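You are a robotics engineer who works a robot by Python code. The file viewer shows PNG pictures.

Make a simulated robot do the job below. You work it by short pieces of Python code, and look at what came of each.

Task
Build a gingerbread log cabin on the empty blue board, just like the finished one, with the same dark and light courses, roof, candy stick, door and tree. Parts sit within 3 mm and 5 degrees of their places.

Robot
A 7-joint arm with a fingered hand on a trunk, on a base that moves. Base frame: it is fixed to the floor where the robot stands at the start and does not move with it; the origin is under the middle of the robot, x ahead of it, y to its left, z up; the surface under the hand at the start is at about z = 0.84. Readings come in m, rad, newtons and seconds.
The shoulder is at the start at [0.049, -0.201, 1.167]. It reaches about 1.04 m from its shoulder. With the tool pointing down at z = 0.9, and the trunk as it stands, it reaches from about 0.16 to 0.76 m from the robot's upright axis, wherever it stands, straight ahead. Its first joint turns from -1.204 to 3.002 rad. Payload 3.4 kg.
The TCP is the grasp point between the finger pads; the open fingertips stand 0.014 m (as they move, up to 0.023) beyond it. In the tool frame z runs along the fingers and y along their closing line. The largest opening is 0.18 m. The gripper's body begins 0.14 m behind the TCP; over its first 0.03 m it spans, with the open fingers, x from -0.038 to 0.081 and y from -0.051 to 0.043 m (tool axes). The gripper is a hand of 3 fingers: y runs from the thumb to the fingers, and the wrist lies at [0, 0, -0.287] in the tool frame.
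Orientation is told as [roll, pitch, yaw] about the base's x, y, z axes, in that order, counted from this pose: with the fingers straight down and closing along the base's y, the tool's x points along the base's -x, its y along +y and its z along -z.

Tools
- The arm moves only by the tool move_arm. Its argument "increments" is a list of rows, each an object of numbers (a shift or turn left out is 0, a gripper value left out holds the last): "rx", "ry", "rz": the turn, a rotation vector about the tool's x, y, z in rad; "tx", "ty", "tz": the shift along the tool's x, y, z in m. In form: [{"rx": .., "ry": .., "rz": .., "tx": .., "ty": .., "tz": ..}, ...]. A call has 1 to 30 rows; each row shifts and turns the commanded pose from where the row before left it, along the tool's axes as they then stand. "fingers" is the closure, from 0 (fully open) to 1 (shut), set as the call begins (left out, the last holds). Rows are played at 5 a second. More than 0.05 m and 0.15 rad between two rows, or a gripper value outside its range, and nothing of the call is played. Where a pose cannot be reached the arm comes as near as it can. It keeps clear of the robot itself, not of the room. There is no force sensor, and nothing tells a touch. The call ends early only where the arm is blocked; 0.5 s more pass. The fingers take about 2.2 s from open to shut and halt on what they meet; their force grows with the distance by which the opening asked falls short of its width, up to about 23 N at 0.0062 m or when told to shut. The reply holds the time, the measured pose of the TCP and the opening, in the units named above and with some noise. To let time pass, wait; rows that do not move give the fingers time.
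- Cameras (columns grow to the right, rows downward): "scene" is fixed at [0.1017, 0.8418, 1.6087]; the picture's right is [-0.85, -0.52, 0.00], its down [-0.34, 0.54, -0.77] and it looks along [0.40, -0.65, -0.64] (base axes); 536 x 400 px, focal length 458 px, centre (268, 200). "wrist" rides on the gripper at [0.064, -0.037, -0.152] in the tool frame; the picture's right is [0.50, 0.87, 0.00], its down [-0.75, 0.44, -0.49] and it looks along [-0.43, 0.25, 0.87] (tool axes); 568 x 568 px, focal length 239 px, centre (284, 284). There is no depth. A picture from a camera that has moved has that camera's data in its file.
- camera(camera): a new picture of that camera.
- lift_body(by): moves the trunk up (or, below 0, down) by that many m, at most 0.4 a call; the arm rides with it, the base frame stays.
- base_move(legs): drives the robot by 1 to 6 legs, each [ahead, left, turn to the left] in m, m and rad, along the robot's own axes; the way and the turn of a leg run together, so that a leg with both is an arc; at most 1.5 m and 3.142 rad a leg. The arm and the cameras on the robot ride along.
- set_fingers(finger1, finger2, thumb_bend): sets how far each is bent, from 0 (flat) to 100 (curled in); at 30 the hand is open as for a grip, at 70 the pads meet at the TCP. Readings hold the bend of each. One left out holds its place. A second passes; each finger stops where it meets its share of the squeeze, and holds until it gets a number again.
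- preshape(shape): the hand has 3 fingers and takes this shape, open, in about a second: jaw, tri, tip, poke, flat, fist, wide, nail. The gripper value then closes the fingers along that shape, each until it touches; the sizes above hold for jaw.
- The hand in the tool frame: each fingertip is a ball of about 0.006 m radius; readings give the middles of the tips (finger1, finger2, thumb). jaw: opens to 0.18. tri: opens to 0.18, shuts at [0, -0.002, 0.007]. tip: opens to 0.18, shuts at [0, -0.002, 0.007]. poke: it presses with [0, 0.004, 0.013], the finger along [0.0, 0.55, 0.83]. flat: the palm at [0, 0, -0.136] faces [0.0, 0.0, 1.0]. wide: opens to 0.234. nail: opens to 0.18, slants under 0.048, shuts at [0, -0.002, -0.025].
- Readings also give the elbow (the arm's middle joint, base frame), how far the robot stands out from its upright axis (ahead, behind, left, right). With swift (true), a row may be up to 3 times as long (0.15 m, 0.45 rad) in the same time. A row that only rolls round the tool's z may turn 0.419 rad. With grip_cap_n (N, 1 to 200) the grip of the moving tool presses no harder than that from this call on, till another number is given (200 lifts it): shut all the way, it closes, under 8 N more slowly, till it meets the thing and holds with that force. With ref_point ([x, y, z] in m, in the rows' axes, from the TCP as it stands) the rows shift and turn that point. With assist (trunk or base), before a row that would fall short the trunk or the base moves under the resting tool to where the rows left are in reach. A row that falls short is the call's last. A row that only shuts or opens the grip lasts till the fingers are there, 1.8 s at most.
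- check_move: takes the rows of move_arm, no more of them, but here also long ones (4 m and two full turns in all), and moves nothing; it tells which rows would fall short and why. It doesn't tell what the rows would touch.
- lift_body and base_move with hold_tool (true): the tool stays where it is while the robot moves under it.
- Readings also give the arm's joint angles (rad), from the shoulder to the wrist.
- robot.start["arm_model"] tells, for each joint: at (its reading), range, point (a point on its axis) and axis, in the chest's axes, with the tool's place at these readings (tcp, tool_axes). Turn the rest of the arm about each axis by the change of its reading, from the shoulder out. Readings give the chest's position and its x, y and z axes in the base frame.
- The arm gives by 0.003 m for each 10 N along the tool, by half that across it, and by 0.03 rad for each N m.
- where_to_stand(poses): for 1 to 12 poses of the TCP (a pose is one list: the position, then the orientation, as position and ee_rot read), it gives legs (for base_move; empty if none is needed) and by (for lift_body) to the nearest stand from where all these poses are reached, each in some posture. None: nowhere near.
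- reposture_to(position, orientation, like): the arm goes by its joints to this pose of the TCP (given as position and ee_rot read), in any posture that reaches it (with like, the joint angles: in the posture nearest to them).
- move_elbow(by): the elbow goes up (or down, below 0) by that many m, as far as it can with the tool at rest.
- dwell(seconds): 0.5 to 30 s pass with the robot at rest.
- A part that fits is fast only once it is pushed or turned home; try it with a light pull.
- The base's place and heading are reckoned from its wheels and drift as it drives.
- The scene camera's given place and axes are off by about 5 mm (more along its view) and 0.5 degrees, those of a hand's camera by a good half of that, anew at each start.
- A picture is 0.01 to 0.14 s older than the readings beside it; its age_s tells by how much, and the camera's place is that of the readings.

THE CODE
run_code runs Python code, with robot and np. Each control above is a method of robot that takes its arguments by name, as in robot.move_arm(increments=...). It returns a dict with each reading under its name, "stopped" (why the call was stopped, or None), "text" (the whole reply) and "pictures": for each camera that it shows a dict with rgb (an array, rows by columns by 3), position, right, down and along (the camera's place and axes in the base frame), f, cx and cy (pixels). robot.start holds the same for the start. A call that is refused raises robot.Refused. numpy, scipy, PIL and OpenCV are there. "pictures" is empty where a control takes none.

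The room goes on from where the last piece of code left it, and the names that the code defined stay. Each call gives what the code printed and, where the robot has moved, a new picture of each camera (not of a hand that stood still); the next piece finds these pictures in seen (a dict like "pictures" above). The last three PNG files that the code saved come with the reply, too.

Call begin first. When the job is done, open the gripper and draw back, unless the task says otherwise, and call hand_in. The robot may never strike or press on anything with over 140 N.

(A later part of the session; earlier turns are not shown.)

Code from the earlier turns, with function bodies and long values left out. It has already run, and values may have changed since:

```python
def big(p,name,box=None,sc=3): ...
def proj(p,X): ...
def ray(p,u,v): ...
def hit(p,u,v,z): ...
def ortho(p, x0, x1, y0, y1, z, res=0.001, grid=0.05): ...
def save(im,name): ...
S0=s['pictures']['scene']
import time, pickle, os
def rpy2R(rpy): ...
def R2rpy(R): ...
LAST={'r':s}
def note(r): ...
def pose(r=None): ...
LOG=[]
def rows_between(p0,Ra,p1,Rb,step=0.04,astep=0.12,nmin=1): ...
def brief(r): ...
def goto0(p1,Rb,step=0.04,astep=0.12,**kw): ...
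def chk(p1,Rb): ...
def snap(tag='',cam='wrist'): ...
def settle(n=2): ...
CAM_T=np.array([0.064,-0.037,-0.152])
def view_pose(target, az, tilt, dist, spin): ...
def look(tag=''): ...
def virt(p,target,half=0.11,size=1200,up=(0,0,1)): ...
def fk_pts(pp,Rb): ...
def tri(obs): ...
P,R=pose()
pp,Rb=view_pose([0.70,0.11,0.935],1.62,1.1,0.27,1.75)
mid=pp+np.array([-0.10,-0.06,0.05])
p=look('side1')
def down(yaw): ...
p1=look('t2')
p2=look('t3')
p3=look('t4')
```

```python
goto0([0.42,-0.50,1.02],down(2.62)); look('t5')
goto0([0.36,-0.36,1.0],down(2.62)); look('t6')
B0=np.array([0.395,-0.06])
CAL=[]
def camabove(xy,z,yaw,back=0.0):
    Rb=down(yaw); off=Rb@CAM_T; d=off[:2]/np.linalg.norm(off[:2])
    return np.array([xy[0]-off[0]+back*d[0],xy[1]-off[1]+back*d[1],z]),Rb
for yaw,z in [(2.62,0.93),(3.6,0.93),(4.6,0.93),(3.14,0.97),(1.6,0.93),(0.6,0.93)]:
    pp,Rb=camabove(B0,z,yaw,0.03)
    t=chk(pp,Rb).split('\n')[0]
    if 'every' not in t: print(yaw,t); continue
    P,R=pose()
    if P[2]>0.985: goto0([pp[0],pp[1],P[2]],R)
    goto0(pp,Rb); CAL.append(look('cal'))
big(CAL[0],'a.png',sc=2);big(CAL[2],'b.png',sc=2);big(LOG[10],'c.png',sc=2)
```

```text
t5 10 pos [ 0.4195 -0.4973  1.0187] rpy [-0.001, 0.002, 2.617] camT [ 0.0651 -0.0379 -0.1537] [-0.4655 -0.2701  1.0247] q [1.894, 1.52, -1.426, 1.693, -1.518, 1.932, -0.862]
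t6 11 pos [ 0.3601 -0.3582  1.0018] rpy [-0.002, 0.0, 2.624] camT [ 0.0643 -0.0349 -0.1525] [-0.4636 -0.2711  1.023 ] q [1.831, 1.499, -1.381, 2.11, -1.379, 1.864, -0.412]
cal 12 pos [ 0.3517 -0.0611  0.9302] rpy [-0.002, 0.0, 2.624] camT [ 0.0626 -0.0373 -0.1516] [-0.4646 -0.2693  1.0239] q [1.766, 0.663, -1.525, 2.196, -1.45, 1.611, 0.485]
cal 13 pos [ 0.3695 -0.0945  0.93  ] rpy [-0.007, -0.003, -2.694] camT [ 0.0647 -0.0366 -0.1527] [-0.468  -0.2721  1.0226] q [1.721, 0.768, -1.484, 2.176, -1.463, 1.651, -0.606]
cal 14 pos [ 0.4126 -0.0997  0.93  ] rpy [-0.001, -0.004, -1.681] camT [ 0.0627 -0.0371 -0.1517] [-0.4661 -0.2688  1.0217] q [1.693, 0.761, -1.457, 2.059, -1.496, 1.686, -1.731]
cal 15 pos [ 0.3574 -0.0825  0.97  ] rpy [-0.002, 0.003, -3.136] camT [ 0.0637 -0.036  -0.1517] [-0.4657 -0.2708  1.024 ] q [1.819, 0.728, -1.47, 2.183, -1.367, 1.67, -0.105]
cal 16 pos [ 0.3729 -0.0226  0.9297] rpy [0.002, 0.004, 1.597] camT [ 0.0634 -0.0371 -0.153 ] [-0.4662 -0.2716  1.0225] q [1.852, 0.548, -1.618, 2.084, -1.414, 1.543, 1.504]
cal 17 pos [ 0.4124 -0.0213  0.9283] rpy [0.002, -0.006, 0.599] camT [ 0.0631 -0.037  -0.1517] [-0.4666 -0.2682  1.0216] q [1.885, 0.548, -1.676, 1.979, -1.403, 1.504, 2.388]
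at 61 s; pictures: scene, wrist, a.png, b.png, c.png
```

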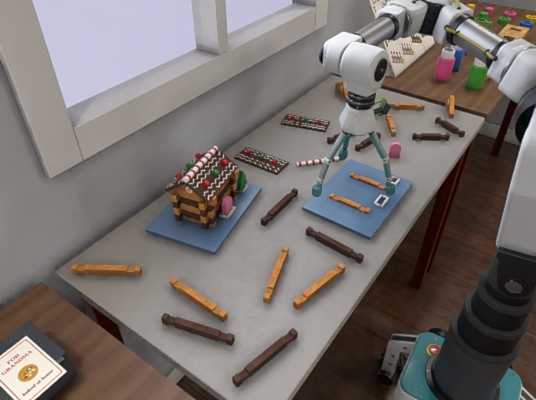

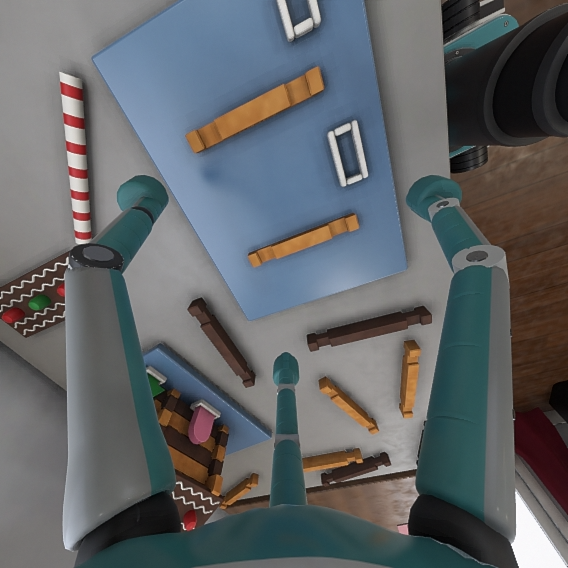

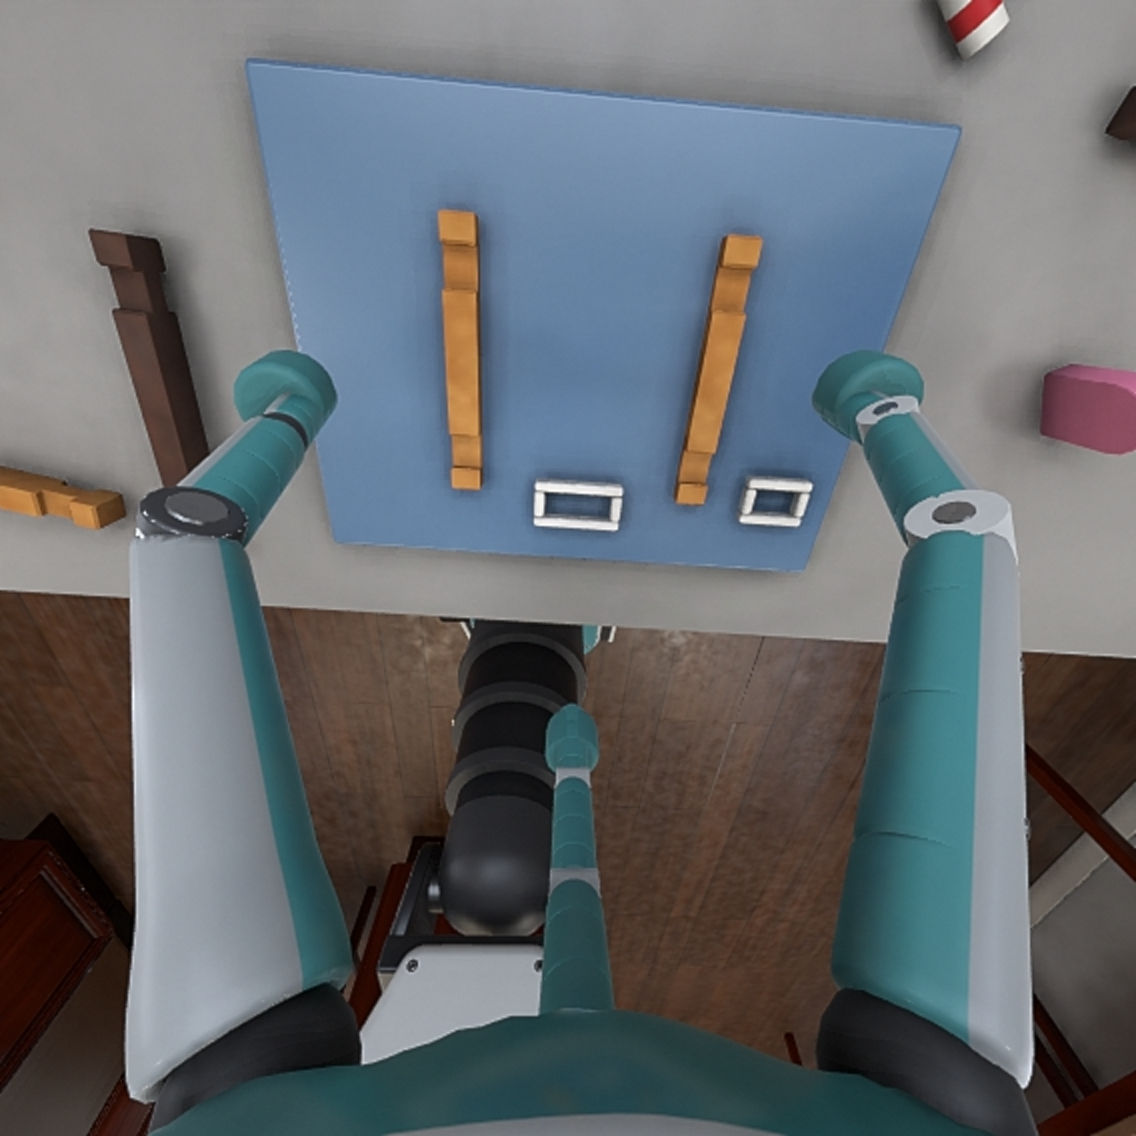

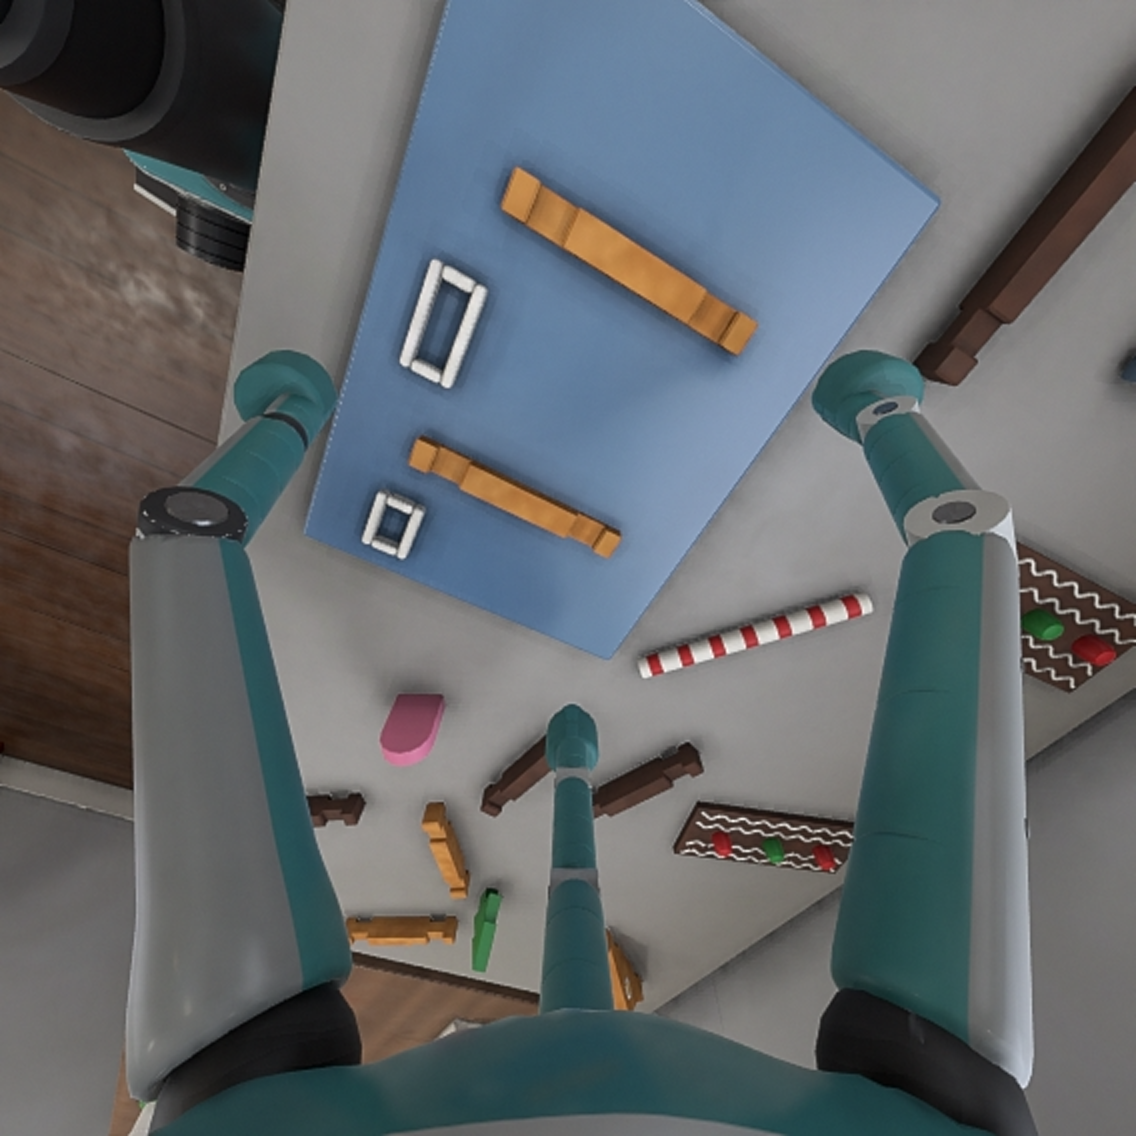

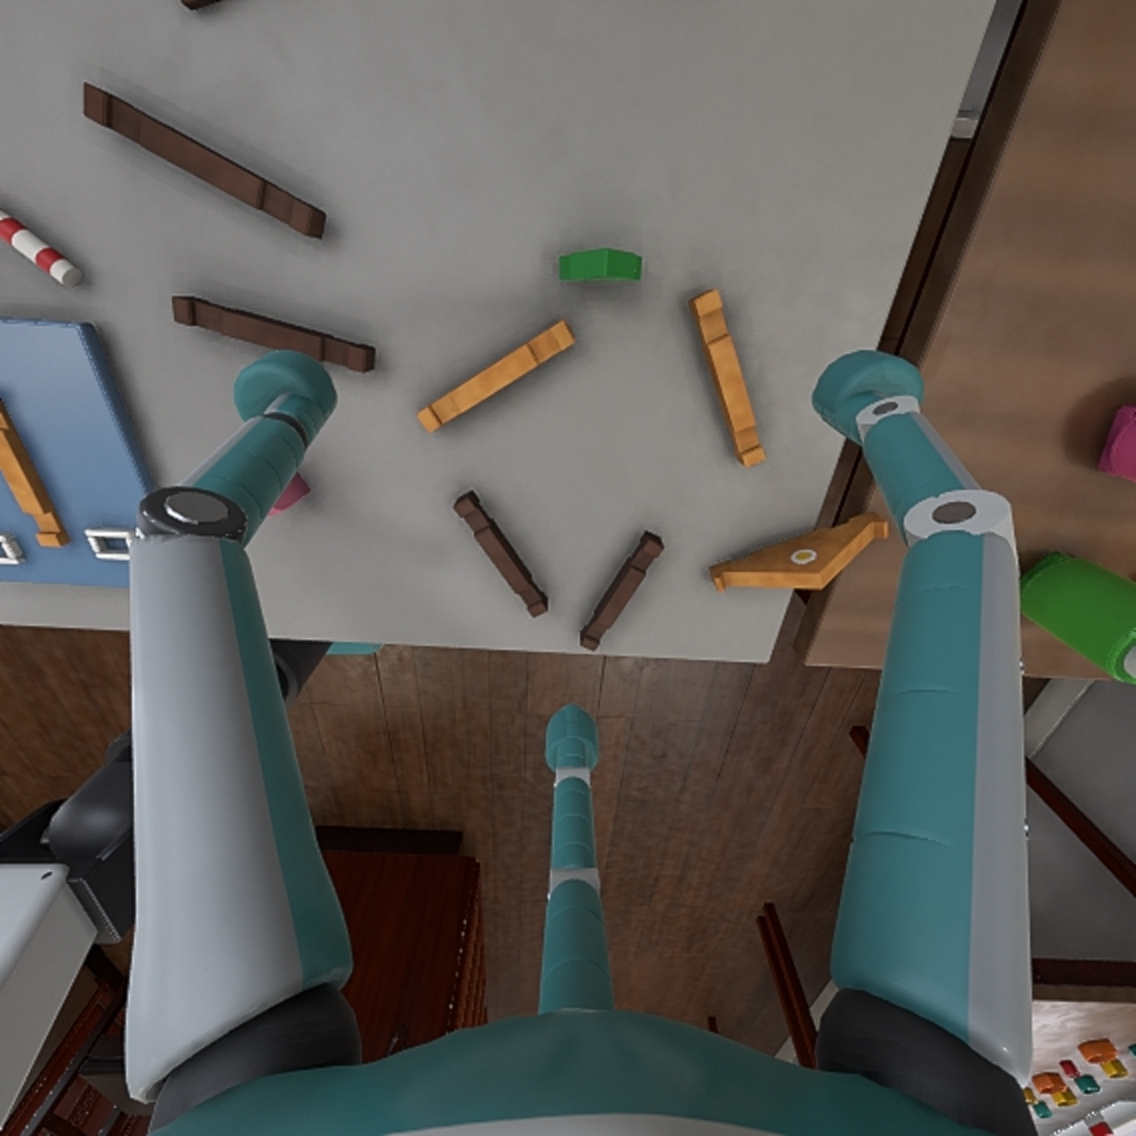

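```python
src=r'''
import numpy as np, cv2
from scipy.spatial.transform import Rotation as Rot
from scipy.optimize import least_squares
from scipy.ndimage import map_coordinates, gaussian_filter1d
def TT(p=(0,0,0),R=None):
    T=np.eye(4); T[:3,3]=p
    if R is not None: T[:3,:3]=R
    return T
def Rz(a): return Rot.from_rotvec([0,0,a]).as_matrix()
def Ry(a): return Rot.from_rotvec([0,a,0]).as_matrix()
def Rx(a): return Rot.from_rotvec([a,0,0]).as_matrix()
def Tv(v): return TT(v[:3],Rot.from_rotvec(v[3:6]).as_matrix())
def Txy(x,y,z,a): return TT([x,y,z],Rz(a))
def vT(T): return np.r_[T[:3,3],Rot.from_matrix(T[:3,:3]).as_rotvec()]
inv=np.linalg.inv
def app(T,P): return np.asarray(P)@T[:3,:3].T+T[:3,3]
def prj(p,X):
    d=np.asarray(X,float)-p['position']; z=d@p['along']
    return np.stack([p['cx']+p['f']*(d@p['right'])/z, p['cy']+p['f']*(d@p['down'])/z],-1)
def camT(p):
    R=np.stack([p['right'],p['down'],p['along']],1); U,_,Vt=np.linalg.svd(R)
    return TT(p['position'],U@Vt)
def withT(p,T):
    q=dict(p); q['position']=T[:3,3].copy(); q['right']=T[:3,0].copy(); q['down']=T[:3,1].copy(); q['along']=T[:3,2].copy(); return q
# prism: (profile Nx2 in local x,z (counter-clockwise), width along y, T, flags)
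def prism(prof,w,T,use=True,smooth=False): return dict(prof=np.array(prof,float),w=w,T=T,use=use,smooth=smooth)
def box(lx,ly,lz,T,use=True): return prism([[-lx/2,0],[lx/2,0],[lx/2,lz],[-lx/2,lz]],ly,T,use)
def verts(pr):
    f=pr['prof']; n=len(f); V=np.zeros((2*n,3)); V[:n,0]=V[n:,0]=f[:,0]; V[:n,2]=V[n:,2]=f[:,1]; V[:n,1]=-pr['w']/2; V[n:,1]=pr['w']/2
    return app(pr['T'],V)
def allverts(M): return np.concatenate([verts(p) for p in M])
def inpoly(P,f):
    a=f[None]; b=np.roll(f,-1,0)[None]; x=P[:,0:1]; y=P[:,1:2]
    c=((a[...,1]>y)!=(b[...,1]>y))&(x<(b[...,0]-a[...,0])*(y-a[...,1])/(b[...,1]-a[...,1]+1e-15)+a[...,0])
    return c.sum(1)%2==1
def occluded(M,C,X,eps=0.0008):
    occ=np.zeros(len(X),bool); L=np.linalg.norm(X-C,axis=1); tm=1-eps/L
    for pr in M:
        Ti=inv(pr['T']); c=app(Ti,C); D=app(Ti,X)-c; f=pr['prof']; h=pr['w']/2
        with np.errstate(all='ignore'):
            for y in(-h,h):
                t=(y-c[1])/D[:,1]; ok=(t>0)&(t<tm)
                if ok.any():
                    Q=c+t[ok,None]*D[ok]; occ[np.where(ok)[0][inpoly(Q[:,[0,2]],f)]]=True
            e=np.roll(f,-1,0)-f; dx=D[:,0:1]; dz=D[:,2:3]; ax=f[:,0]-c[0]; az=f[:,1]-c[2]
            den=dx*e[:,1]-dz*e[:,0]; t=(ax*e[:,1]-az*e[:,0])/den; u=(ax*dz-az*dx)/den
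            y=c[1]+t*D[:,1:2]
            occ|=((t>0)&(t<tm[:,None])&(u>=0)&(u<=1)&(abs(y)<=h)).any(1)
    return occ
def samples(M,p,step=2.0,allp=False):
    # returns ia,ib,t,sil
    out=[];off=0;C=p['position']
    for k,pr in enumerate(M):
        f=pr['prof'];n=len(f);V=verts(pr)
        if pr['use'] or allp:
            c=app(inv(pr['T']),C); e=np.roll(f,-1,0)-f; nr=np.stack([e[:,1],-e[:,0]],1); nr/=np.linalg.norm(nr,axis=1)[:,None]+1e-12
            fs=((c[[0,2]]-f)*nr).sum(1)>0; fc=[c[1]<-pr['w']/2,c[1]>pr['w']/2]
            if ((V-C)@p['along']).min()<0.01: off+=2*n; continue
            uv=prj(p,V); E=[]
            for i in range(n):
                j=(i+1)%n
                for s in(0,1):
                    if fs[i] or fc[s]: E.append((i+s*n,j+s*n,fs[i]!=fc[s]))
                if fs[i]!=fs[i-1]: E.append((i,i+n,True))
                elif fs[i] and nr[i]@nr[i-1]<0.9 and not pr['smooth']: E.append((i,i+n,False))
            for a,b,sil in E:
                L=np.linalg.norm(uv[a]-uv[b]); m=min(150,int(L/step))
                if m<1:
                    if pr['smooth'] or allp: m=1
                    else: continue
                for t in (np.arange(m)+.5)/m: out.append((a+off,b+off,t,sil,k))
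        off+=2*n
    if not out: return np.zeros((0,5))
    o=np.array(out,float); V=allverts(M); X=V[o[:,0].astype(int)]*(1-o[:,2:3])+V[o[:,1].astype(int)]*o[:,2:3]
    uv=prj(p,X); H,W=p['rgb'].shape[:2]
    ok=(uv[:,0]>5)&(uv[:,0]<W-5)&(uv[:,1]>5)&(uv[:,1]<H-5)
    o=o[ok];X=X[ok];uv=uv[ok]
    if len(o)==0: return o
    ok=~occluded(M,C,X)
    if p.get('mask') is not None: ok&=~p['mask'][uv[:,1].astype(int),uv[:,0].astype(int)]
    return o[ok]
def spts(V,o): return V[o[:,0].astype(int)]*(1-o[:,2:3])+V[o[:,1].astype(int)]*o[:,2:3]
def measure(M,p,rad,step=2.0,thr=6.0,silonly=False):
    o=samples(M,p,step)
    if silonly and len(o): o=o[o[:,3]>0]
    if len(o)==0: return None
    V=allverts(M); uv=prj(p,spts(V,o)); d=prj(p,V[o[:,1].astype(int)])-prj(p,V[o[:,0].astype(int)]); d/=np.linalg.norm(d,axis=1)[:,None]+1e-12
    nr=np.stack([-d[:,1],d[:,0]],1); s=np.arange(-rad-1.5,rad+1.51,0.25)
    im=p['rgb'].astype(np.float32); prof=0
    for k in(-1,0,1):
        Q=uv[:,None]+s[None,:,None]*nr[:,None]+k*0.8*d[:,None]-0.5
        prof=prof+cv2.remap(im,Q[...,0].astype(np.float32),Q[...,1].astype(np.float32),cv2.INTER_CUBIC,borderMode=cv2.BORDER_REPLICATE)/3
    g=np.linalg.norm(gaussian_filter1d(prof,2.0,axis=1,order=1,mode='nearest'),axis=2)*4
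    pk=np.zeros_like(g,bool); pk[:,1:-1]=(g[:,1:-1]>g[:,:-2])&(g[:,1:-1]>=g[:,2:]); pk&=abs(s)[None]<=rad
    sc=np.where(pk,g*np.exp(-0.5*(s/(rad*0.8))**2)[None],0); i=sc.argmax(1).clip(1,len(s)-2); r=np.arange(len(o))
    a,b,c=g[r,i-1],g[r,i],g[r,i+1]; off=s[i]+0.25*0.5*(a-c)/(a-2*b+c-1e-9)
    ok=(sc[r,i]>0)&(b>thr)
    w=np.clip(b/25,0,1)*np.where(o[:,3]>0,1,0.7)
    return dict(o=o[ok],uv=(uv+off[:,None]*nr)[ok],nr=nr[ok],w=w[ok],n=len(o))
def fit(build,x0,scale,rads=(5,3,2,1.5,1.5),prior=None,step=2.0,thr=6.0,silonly=False,verbose=True):
    """build(x)-> list of (model,cam)"""
    x=np.array(x0,float); scale=np.array(scale,float)*np.ones(len(x))
    for rad in rads:
        ms=[measure(M,p,rad,step,thr,silonly) for M,p in build(x)]
        def res(y):
            out=[];cache={}
            for (M,p),m in zip(build(y),ms):
                if m is None or len(m['o'])==0: continue
                if id(M) not in cache: cache[id(M)]=(M,allverts(M))
                out.append(((prj(p,spts(cache[id(M)][1],m['o']))-m['uv'])*m['nr']).sum(1))
            return np.concatenate(out)
        w0=np.concatenate([m['w'] for m in ms if m is not None and len(m['o'])])
        r=res(x); J=np.stack([(res(x+np.eye(len(x))[i]*scale[i]*0.05)-r)/0.05 for i in range(len(x))],1)
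        if prior is not None:
            rp=prior(x); Jp=np.stack([(prior(x+np.eye(len(x))[i]*scale[i]*0.05)-rp)/0.05 for i in range(len(x))],1)
        else: rp=np.zeros(0);Jp=np.zeros((0,len(x)))
        dx=np.zeros(len(x))
        for it in range(12):
            e=r+J@dx; c=max(0.4,rad*0.3)*(2 if it<3 else 1); w=w0/(1+(e/c)**2)
            H=J.T@(J*w[:,None])+Jp.T@Jp+1e-3*np.eye(len(x))
            dx=-np.linalg.solve(H,J.T@(w*r)+Jp.T@rp)
        x=x+dx*scale
    e=res(x); info=dict(n=len(e),med=float(np.median(abs(e))),inl=float((abs(e)<0.7).sum()/max(1,sum(m['n'] for m in ms if m))),sd=np.sqrt(np.diag(inv(H)))*scale,ms=ms,e=e)
    if verbose: print('fit n=%d med=%.2f inl=%.2f'%(info['n'],info['med'],info['inl']))
    return x,info
def overlay(M,p,sc=5,pad=14,box=None,size=None,col=(0,255,0),allp=False,every=1):
    q=dict(p); o=samples(M,q,1.5,allp)
    if len(o)==0 and box is None: return np.zeros((50,50,3),np.uint8)
    uv=prj(p,spts(allverts(M),o)) if len(o) else np.zeros((0,2)); H,W=p['rgb'].shape[:2]
    if box is None: box=[max(0,int(uv[:,0].min()-pad)),max(0,int(uv[:,1].min()-pad)),min(W,int(uv[:,0].max()+pad)),min(H,int(uv[:,1].max()+pad))]
    if size: sc=size/max(box[2]-box[0],box[3]-box[1])
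    im=cv2.resize(p['rgb'][box[1]:box[3],box[0]:box[2]],None,fx=sc,fy=sc,interpolation=cv2.INTER_CUBIC)
    im=(255*(im/255.)**0.8).astype(np.uint8)
    for u,v in uv[::every]:
        cv2.circle(im,(int(((u-box[0])*sc-.5)*16),int(((v-box[1])*sc-.5)*16)),14,col,-1,cv2.LINE_AA,4)
    return im
def tile(ims,nc=2):
    h=max(i.shape[0] for i in ims);w=max(i.shape[1] for i in ims);nr=(len(ims)+nc-1)//nc
    out=np.zeros((h*nr,w*min(nc,len(ims)),3),np.uint8)
    for k,i in enumerate(ims): out[k//nc*h:k//nc*h+i.shape[0],k%nc*w:k%nc*w+i.shape[1]]=i
    return out
'''
open('vis.py','w').write(src); exec(src)
m=np.zeros((568,568),np.uint8)
for poly in [[(60,568),(60,260),(68,238),(92,238),(116,208),(112,188),(130,170),(158,172),(173,192),(168,215),(128,270),(180,490),(184,512),(266,500),(270,360),(286,347),(303,360),(312,500),(405,510),(412,490),(446,270),(425,222),(402,200),(410,177),(440,170),(465,182),(466,212),(492,240),(510,250),(520,568)]]:
    cv2.fillPoly(m,[np.array(poly)],1)
MASK_OPEN=m>0
for p in LOG: p['mask']=MASK_OPEN
im=LOG[12]['rgb'].copy(); im[MASK_OPEN]//=2; save(im,'a.png')
def hitp(p,u,v,z): return hit(p,u,v,z).round(4)
p=LOG[12];q=LOG[14]
print(tri([(p,960/2,128/2),(q,610/2,658/2)]),tri([(p,247/2,62/2),(q,940/2,203/2)]),tri([(p,805/2,571/2),(q,305/2,533/2)]))
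print(tri([(p,476/2,211/2),(q,739/2,355/2)]),tri([(p,452/2,489/2),(q,517/2,168/2)]),tri([(p,727/2,235/2),(q,621/2,535/2)]))
save(ortho(p,0.31,0.49,-0.19,0.05,0.855,0.00017,0.01),'b.png')
```

```text
(array([ 0.4751567 , -0.18760367,  0.87193843]), [array([-2. , -1.1]), array([-0.9,  0.9])]) (array([0.49137687, 0.04586187, 0.86795458]), [array([-2.6, -1.8]), array([-2.4,  1.4])]) (array([ 0.30187904, -0.1828647 ,  0.86390658]), [array([-1.2, -0.9]), array([-1.1,  1. ])])
(array([ 0.45220189, -0.02541662,  0.87316412]), [array([-2. , -1.4]), array([-1.8,  1.2])]) (array([ 0.35162169, -0.00736348,  0.8806364 ]), [array([-1.3, -0.7]), array([-1.5,  1.4])]) (array([ 0.44546186, -0.11539361,  0.87323403]), [array([-1.4, -1. ]), array([-1. ,  0.7])])
at 61 s; pictures: a.png, b.png
```

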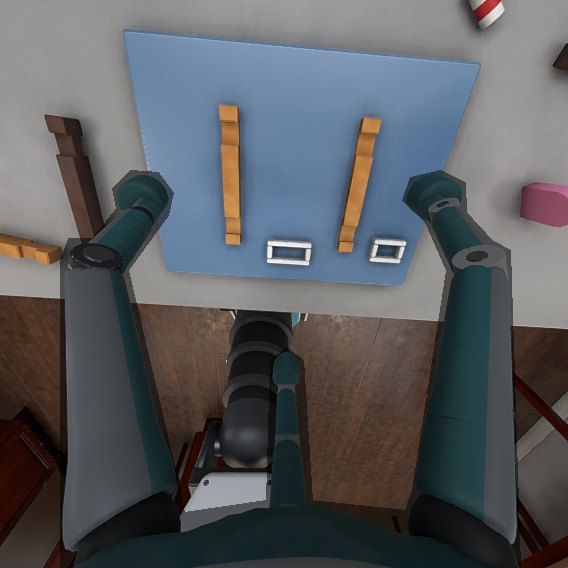

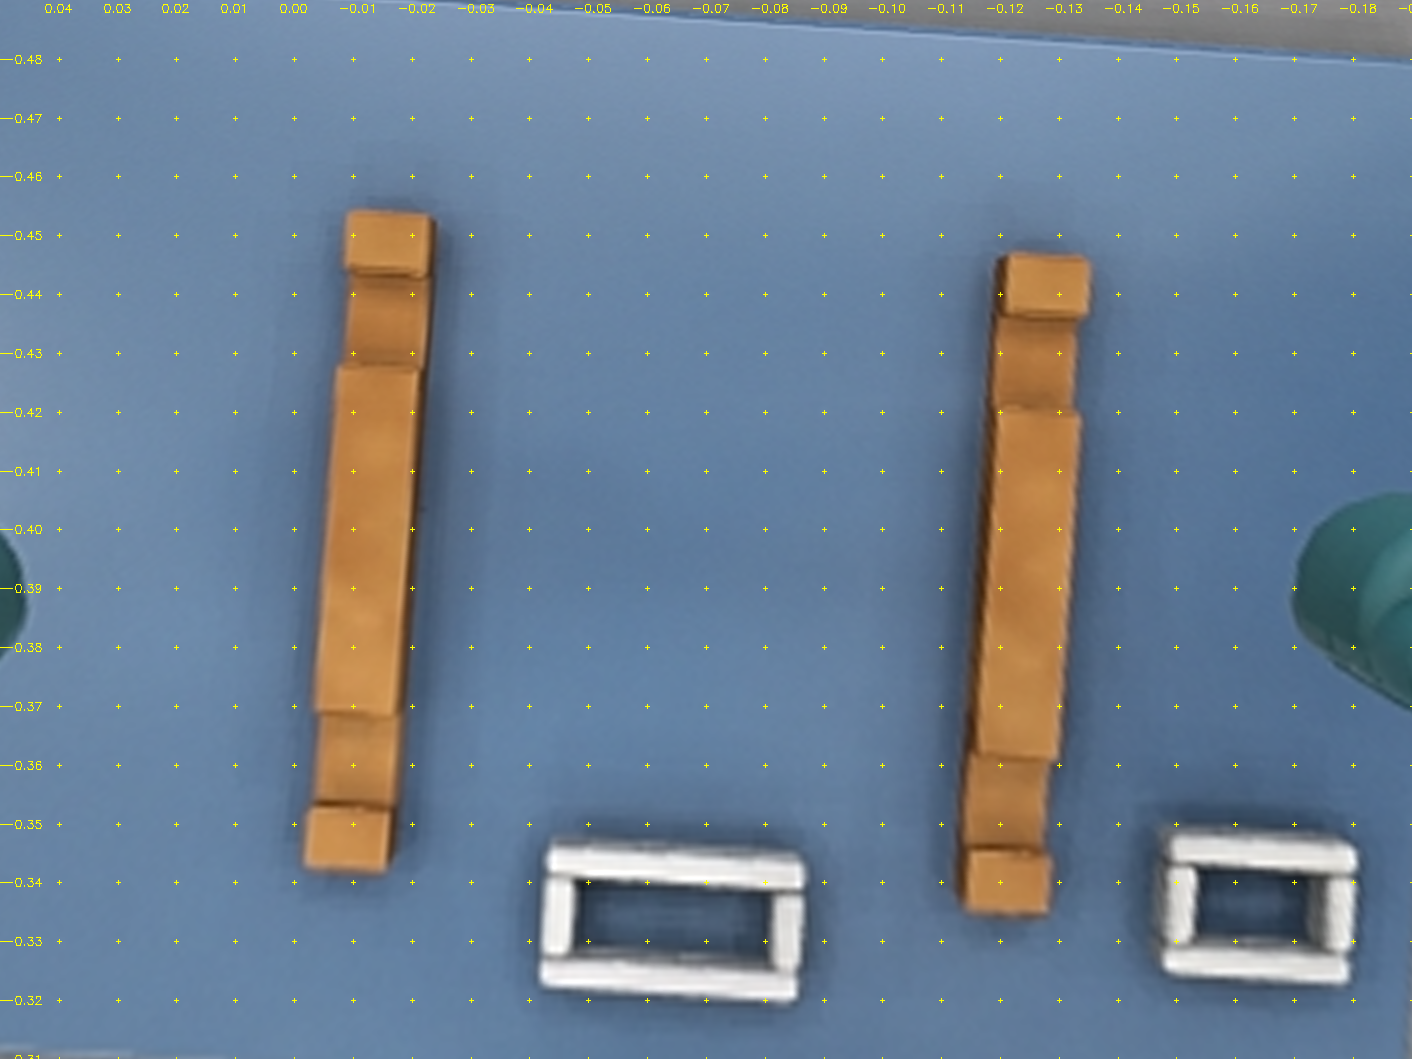

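```python
def notch_prof(L,H,c,nw,nd,top=True,bot=True,ch=0.0):
    b=[[-L/2,0]]
    if bot:
        for cc in(-c,c): b+=[[cc-nw/2-ch,0],[cc-nw/2,nd],[cc+nw/2,nd],[cc+nw/2+ch,0]]
    b+=[[L/2,0],[L/2,H]]
    if top:
        for cc in(c,-c): b+=[[cc+nw/2+ch,H],[cc+nw/2,H-nd],[cc-nw/2,H-nd],[cc-nw/2-ch,H]]
    b+=[[-L/2,H]]
    return b
p=LOG[12]
print([hitp(p,u/2,v/2,0.85) for u,v in[(247,62),(960,128),(805,571),(334,542)]])
def boardM(T,g):
    bx,by,blx,bly,bt,sy,L,W,H,c,nw,nd=g
    M=[box(blx,bly,bt,T@TT([bx,by,-bt]))]
    for sgn in(1,-1): M.append(prism(notch_prof(L,H,c,nw,nd,True,False),W,T@TT([0,sgn*sy,0])))
    return M
g0=[0.0,0.0,0.192,0.256,0.008,0.055,0.110,0.014,0.010,0.037,0.016,0.005]
VI=[0,12,13,14,15,16,17,1,6,7]
def build(x):
    M=boardM(Txy(*x[:4]),x[4:16]); X=Tv(x[16:22]); out=[]
    for k,i in enumerate(VI):
        out.append((M,withT(LOG[i],camT(LOG[i])@X@Tv(x[22+6*k:28+6*k]))))
    return out
x0=np.r_[0.3945,-0.0685,0.848,-0.064,g0,np.zeros(6),np.zeros(6*len(VI))]
sc=np.r_[1e-3,1e-3,1e-3,5e-3,[1e-3]*12,[1e-3]*3,[4e-3]*3,([1e-3]*3+[4e-3]*3)*len(VI)]
def prior(x): return np.r_[(x[4:16]-g0)/0.003,x[16:19]/0.004,x[19:22]/0.01,(x[22:].reshape(-1,6)/np.array([3e-4]*3+[1e-3]*3)).ravel()]
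t0=time.time()
x,info=fit(build,x0,sc,rads=(10,8,6,4,3,2,1.5),prior=prior,silonly=True,step=3)
print(time.time()-t0); np.set_printoptions(suppress=True,linewidth=200,precision=5)
print(x[:4],x[4:16],x[16:22]); print(x[22:].reshape(-1,6)*1000)
B=build(x); save(tile([overlay(M,p,size=700) for M,p in B[1:5]]),'a.png')
```

```text
[array([0.4961, 0.0532, 0.85  ]), array([ 0.4799, -0.2026,  0.85  ]), array([ 0.293 , -0.1923,  0.85  ]), array([0.3093, 0.0667, 0.85  ])]
fit n=3954 med=0.20 inl=0.86
1.807065486907959
[ 0.39733 -0.06737  0.85231 -0.05889] [-0.00067  0.00062  0.18628  0.25692  0.00451  0.05557  0.10953  0.01294  0.00849  0.04038  0.02366  0.00428] [-0.00108 -0.00214 -0.00092  0.00034  0.00002 -0.00658]
[[ 0.03305 -0.3897   0.40608  0.64214  0.26251  0.39802]
 [ 0.1119   0.21651 -0.49278 -0.0546   0.14956 -0.51248]
 [-0.17771 -0.32695  0.64727  0.5178  -0.38715 -0.57562]
 [ 0.18959  0.05829  0.30669 -0.01256  0.82418  0.44976]
 [-0.24309 -0.33325 -0.08955  1.18707 -0.65922 -0.62158]
 [ 0.36434  0.11315  0.01199  0.08811  1.21211  0.85719]
 [-0.33557  0.05015 -1.00728  0.87922 -1.49941 -0.09635]
 [-0.02324  0.31711  0.30166 -1.56869  0.12899 -0.30116]
 [-0.00984  0.36945  0.02006 -1.64967 -0.1805   0.18197]
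 [ 0.08457 -0.08686 -0.10932 -0.02439  0.14886  0.15416]]
at 61 s; pictures: a.png
```

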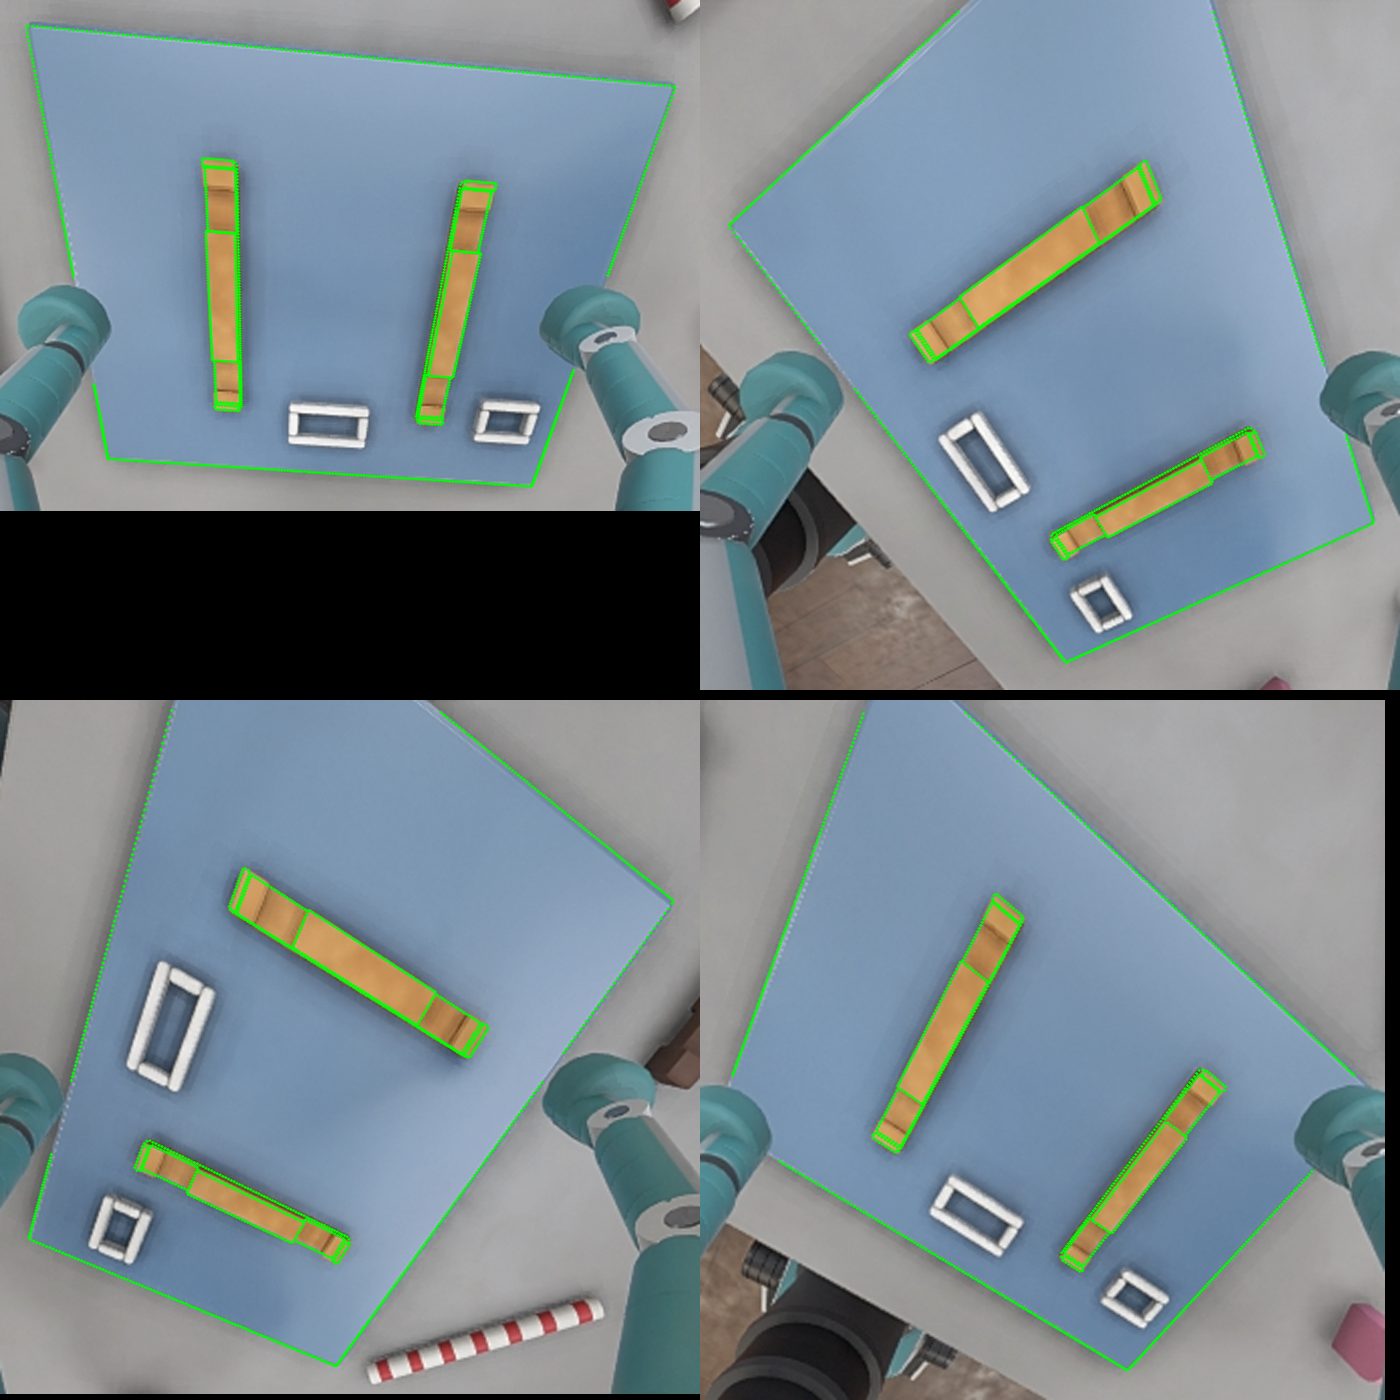

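```python
x1=x.copy(); x1[4:16]=[0,0,0.186,0.257,0.008,0.0555,0.110,0.013,0.009,0.0365,0.015,0.0045]; g0=x1[4:16].copy()
x,info=fit(build,x1,sc,rads=(2.5,2,1.5,1.5,1.2,1.2),prior=prior,step=2)
print(x[:4],x[4:16],x[16:22]); print(x[22:].reshape(-1,6)*1000); print(info['sd'][:22])
B=build(x)
M,p=B[1]
save(tile([overlay(M[1:],B[k][1],size=700) for k in (1,3,5,6)]),'a.png')
# image-space effect of each per-view correction at the board centre (mm)
for k,i in enumerate(VI):
    T0=camT(LOG[i])@Tv(x[16:22]); T1=T0@Tv(x[22+6*k:28+6*k]); c=x[:3]
    print(i,((app(T0@inv(T1),c)-c)*1000).round(2))
```

```text
fit n=7414 med=0.17 inl=0.94
[ 0.39731 -0.06736  0.85016 -0.05911] [-0.00063  0.00046  0.18798  0.25917  0.00145  0.05549  0.11023  0.01372  0.00918  0.03692  0.01658  0.0046 ] [-0.00126 -0.00153 -0.00076  0.00308  0.00029 -0.0062 ]
[[-0.00408 -0.39796  0.09788  0.98756  0.09762  0.38991]
 [ 0.22665  0.11201 -0.56421  0.05029  0.18968 -0.41307]
 [-0.13256 -0.49682  0.81943  0.66574 -0.12557 -0.66549]
 [ 0.17388  0.02146  0.3905  -0.06222  0.80741  0.49173]
 [-0.14392 -0.24038 -0.26848  1.12294 -0.34968 -0.5991 ]
 [ 0.33888  0.00615  0.07201  0.33068  1.47682  0.78196]
 [-0.27308 -0.03673 -1.03886  0.85231 -1.47458  0.46786]
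 [-0.09159  0.58724  0.25068 -2.24747  0.19589 -0.94526]
 [-0.0578   0.4403   0.14249 -1.81746 -0.813    0.08304]
 [-0.04339 -0.00393  0.09431  0.14853 -0.00143  0.34639]]
[0.00014 0.00014 0.00391 0.00149 0.00005 0.00004 0.00026 0.00036 0.00043 0.00008 0.0002  0.00005 0.00018 0.00007 0.0001  0.00021 0.00021 0.00193 0.0034  0.00069 0.0009  0.00133]
0 [0.54 0.25 0.34]
12 [-0.2   0.23 -0.54]
13 [ 0.08 -0.28  0.98]
14 [-0.45  0.05  0.33]
15 [-0.41 -0.58 -0.08]
16 [0.6  0.42 0.06]
17 [-0.17  0.91 -0.87]
1 [-0.96 -1.07  0.2 ]
6 [ 0.66 -0.94 -0.48]
7 [-0.04 -0.07  0.14]
at 61 s; pictures: a.png
```

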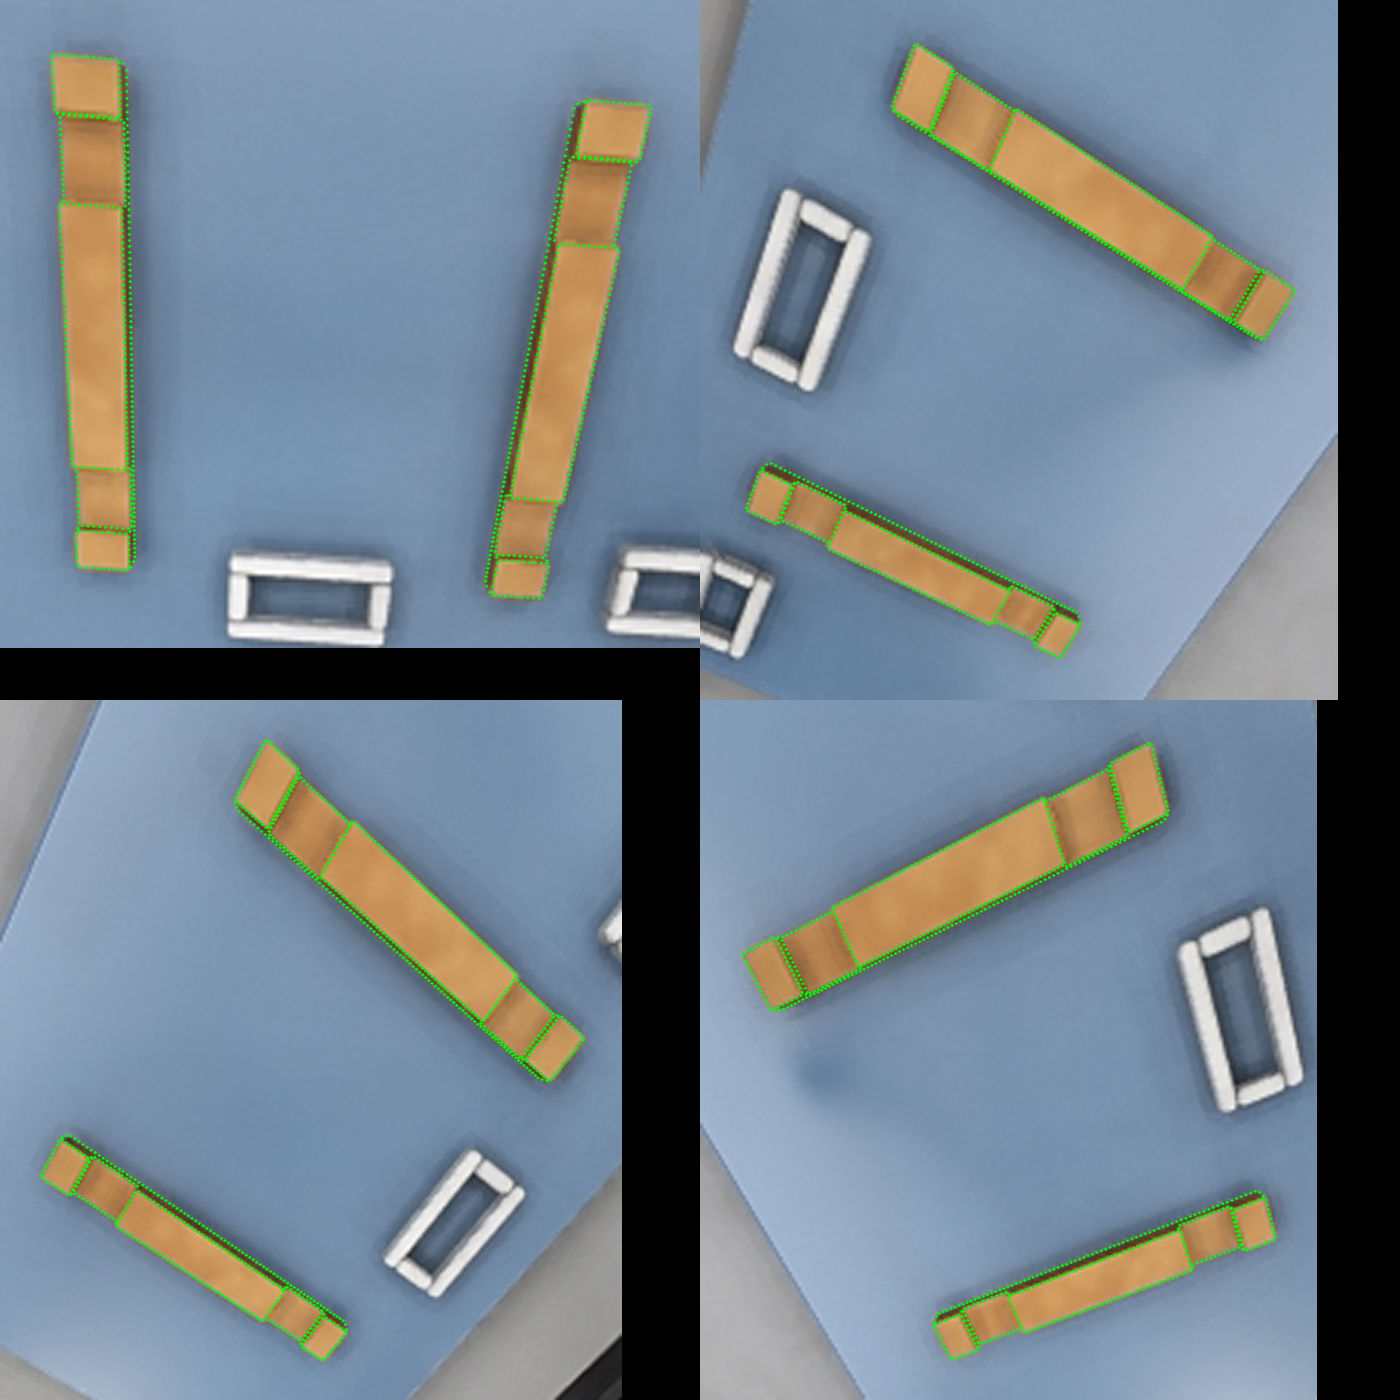

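```python
HE=Tv(x[16:22]); TB=Txy(*x[:4]); GB=x[4:16].copy(); XCAL=x.copy()
goto0([0.42,0.10,1.05],down(0.6))
ims=[];FP={}
for c in [0.5,0.7,0.8,0.9,1.0]:
    r=note(robot.move_arm(increments=[{}],fingers=c)); settle(2); r=LAST['r']
    p=robot.camera(camera='wrist')['pictures']['wrist']; FP[('jaw',c)]=(p,r)
    print(c,r['width'],r['bend'],r['fingertips'])
    ims.append(cv2.resize(p['rgb'][150:400,160:410],None,fx=2,fy=2,interpolation=cv2.INTER_CUBIC))
save(tile(ims,3),'a.png')
```

```text
0.5 0.0901 [50.0, 50.0, 50.0] [[0.0448, 0.0258, 0.0085], [-0.0439, 0.0261, 0.0079], [-0.0003, -0.0523, 0.0083]]
0.7 0.0548 [58.0, 58.0, 58.0] [[0.0281, 0.0173, 0.0069], [-0.0292, 0.0172, 0.0069], [-0.0007, -0.0327, 0.0076]]
0.8 0.0348 [62.0, 62.0, 62.0] [[0.0211, 0.0117, 0.0071], [-0.0211, 0.0118, 0.0072], [0.0003, -0.0236, 0.0066]]
0.9 0.0181 [66.0, 66.0, 66.0] [[0.0122, 0.0081, 0.0077], [-0.0133, 0.0086, 0.0069], [-0.0001, -0.0149, 0.0074]]
1.0 0.0002 [70.0, 71.0, 72.0] [[0.0047, 0.0031, 0.0073], [-0.0021, 0.0052, 0.0079], [0.0008, -0.0025, 0.0068]]
at 73 s; pictures: scene, wrist, a.png
```

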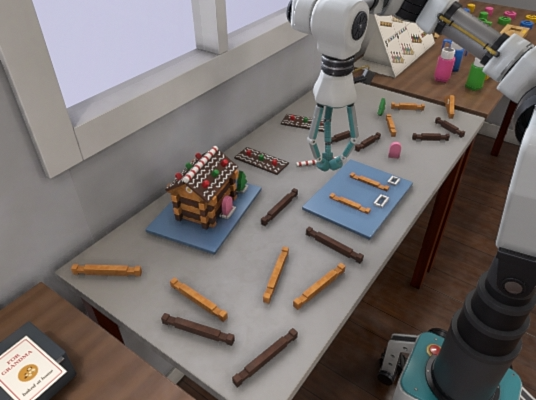

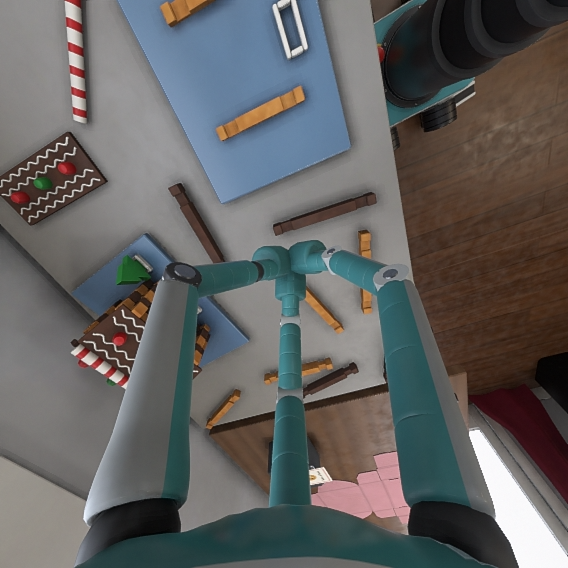

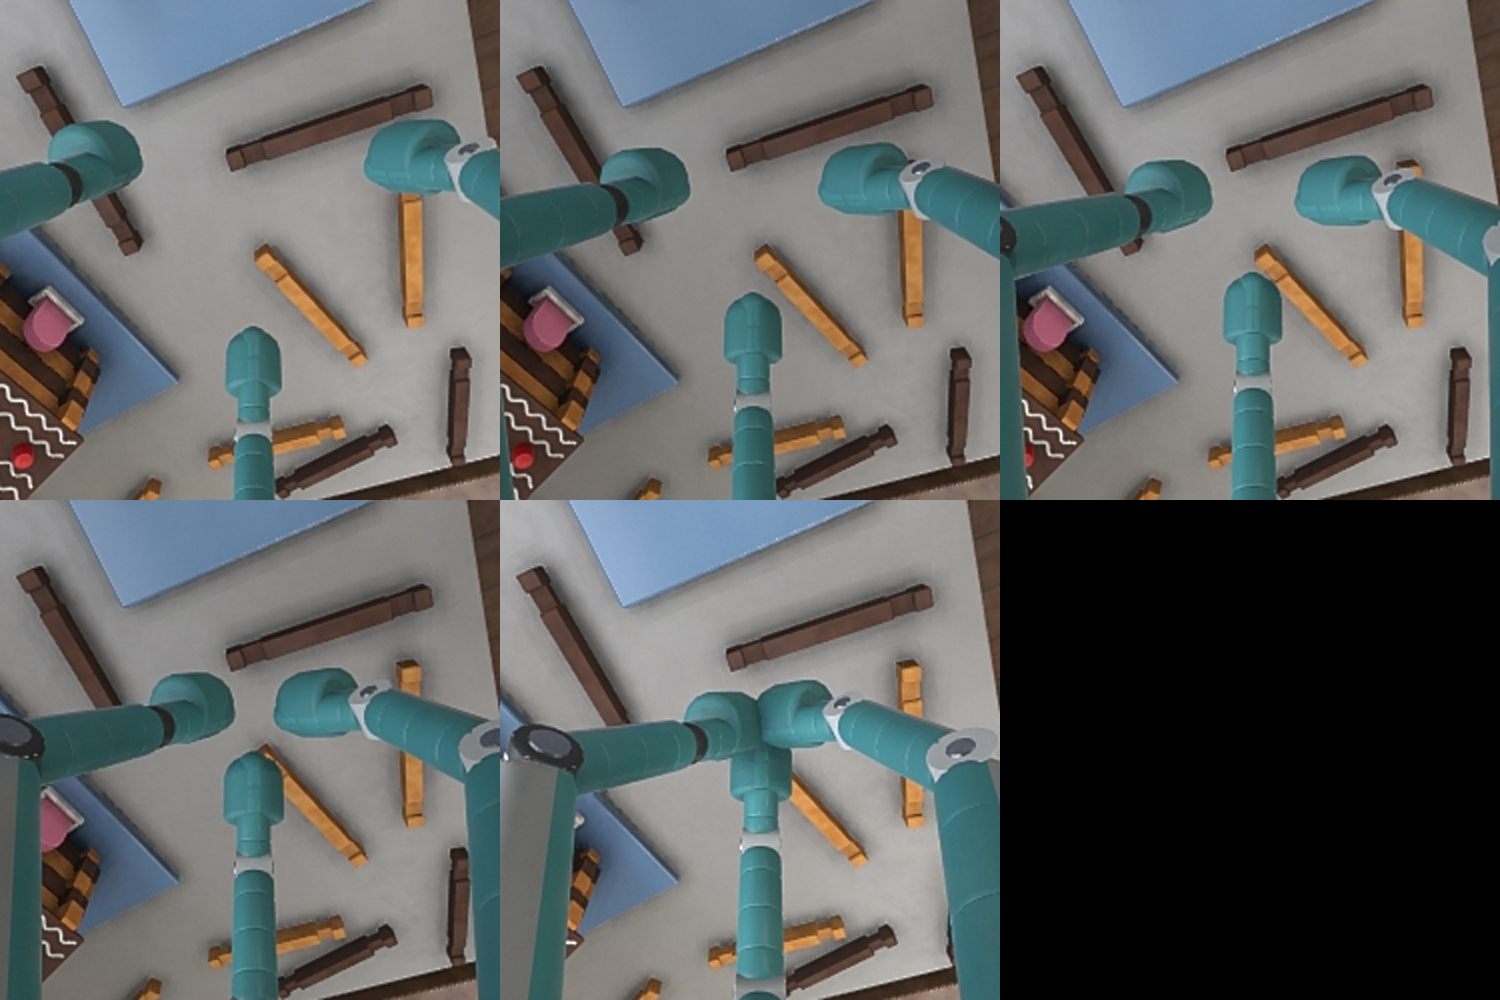

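```python
r=note(robot.move_arm(increments=[{}],fingers=0.8))
tp=np.array([0.30,0.43,1.26]); v=tp-S0['position']; print(v,np.linalg.norm(v),proj(S0,tp))
az=np.arctan2(v[1],v[0]); 
# tool x along the line of sight, so the thumb is seen in profile
xh=-v/np.linalg.norm(v); xh=np.array([xh[0],xh[1],0.35]); xh/=np.linalg.norm(xh)
zh=np.array([0,0,-1.]); zh-=xh*(zh@xh); zh/=np.linalg.norm(zh)
Rb=np.stack([xh,np.cross(zh,xh),zh],1); print(R2rpy(Rb))
Rb2=Rb@Rz(np.pi); print(R2rpy(Rb2))
print(chk(tp,Rb)); print(chk(tp,Rb2))
```

```text
[ 0.1983 -0.4118 -0.3487] 0.5748859191178716 [305.82468 181.8926 ]
[ 0.       0.4147  -1.12202]
[ 0.      -0.4147   2.01957]
would fall short: row 5, 6 (row 5: joint 2, 7 at its end (1 is at the shoulder); short by 0.032 m and 0.14 rad; the last pose is in reach with the trunk moved by 0.05 m; with assist the robot looks for a place from which the rows are in reach)
fingertips at the last pose, as now bent (base frame): [[0.301, 0.456, 1.26], [0.318, 0.421, 1.243], [0.277, 0.423, 1.252]]
would fall short: row 5 (row 5: joint 2 at its end (1 is at the shoulder); short by 0.009 m and 0.035 rad; the last pose is in reach with the trunk moved by 0.05 m; with assist the robot looks for a place from which the rows are in reach)
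fingertips at the last pose, as now bent (base frame): [[0.296, 0.411, 1.243], [0.28, 0.445, 1.26], [0.32, 0.444, 1.252]]
at 74 s; pictures: scene, wrist
```

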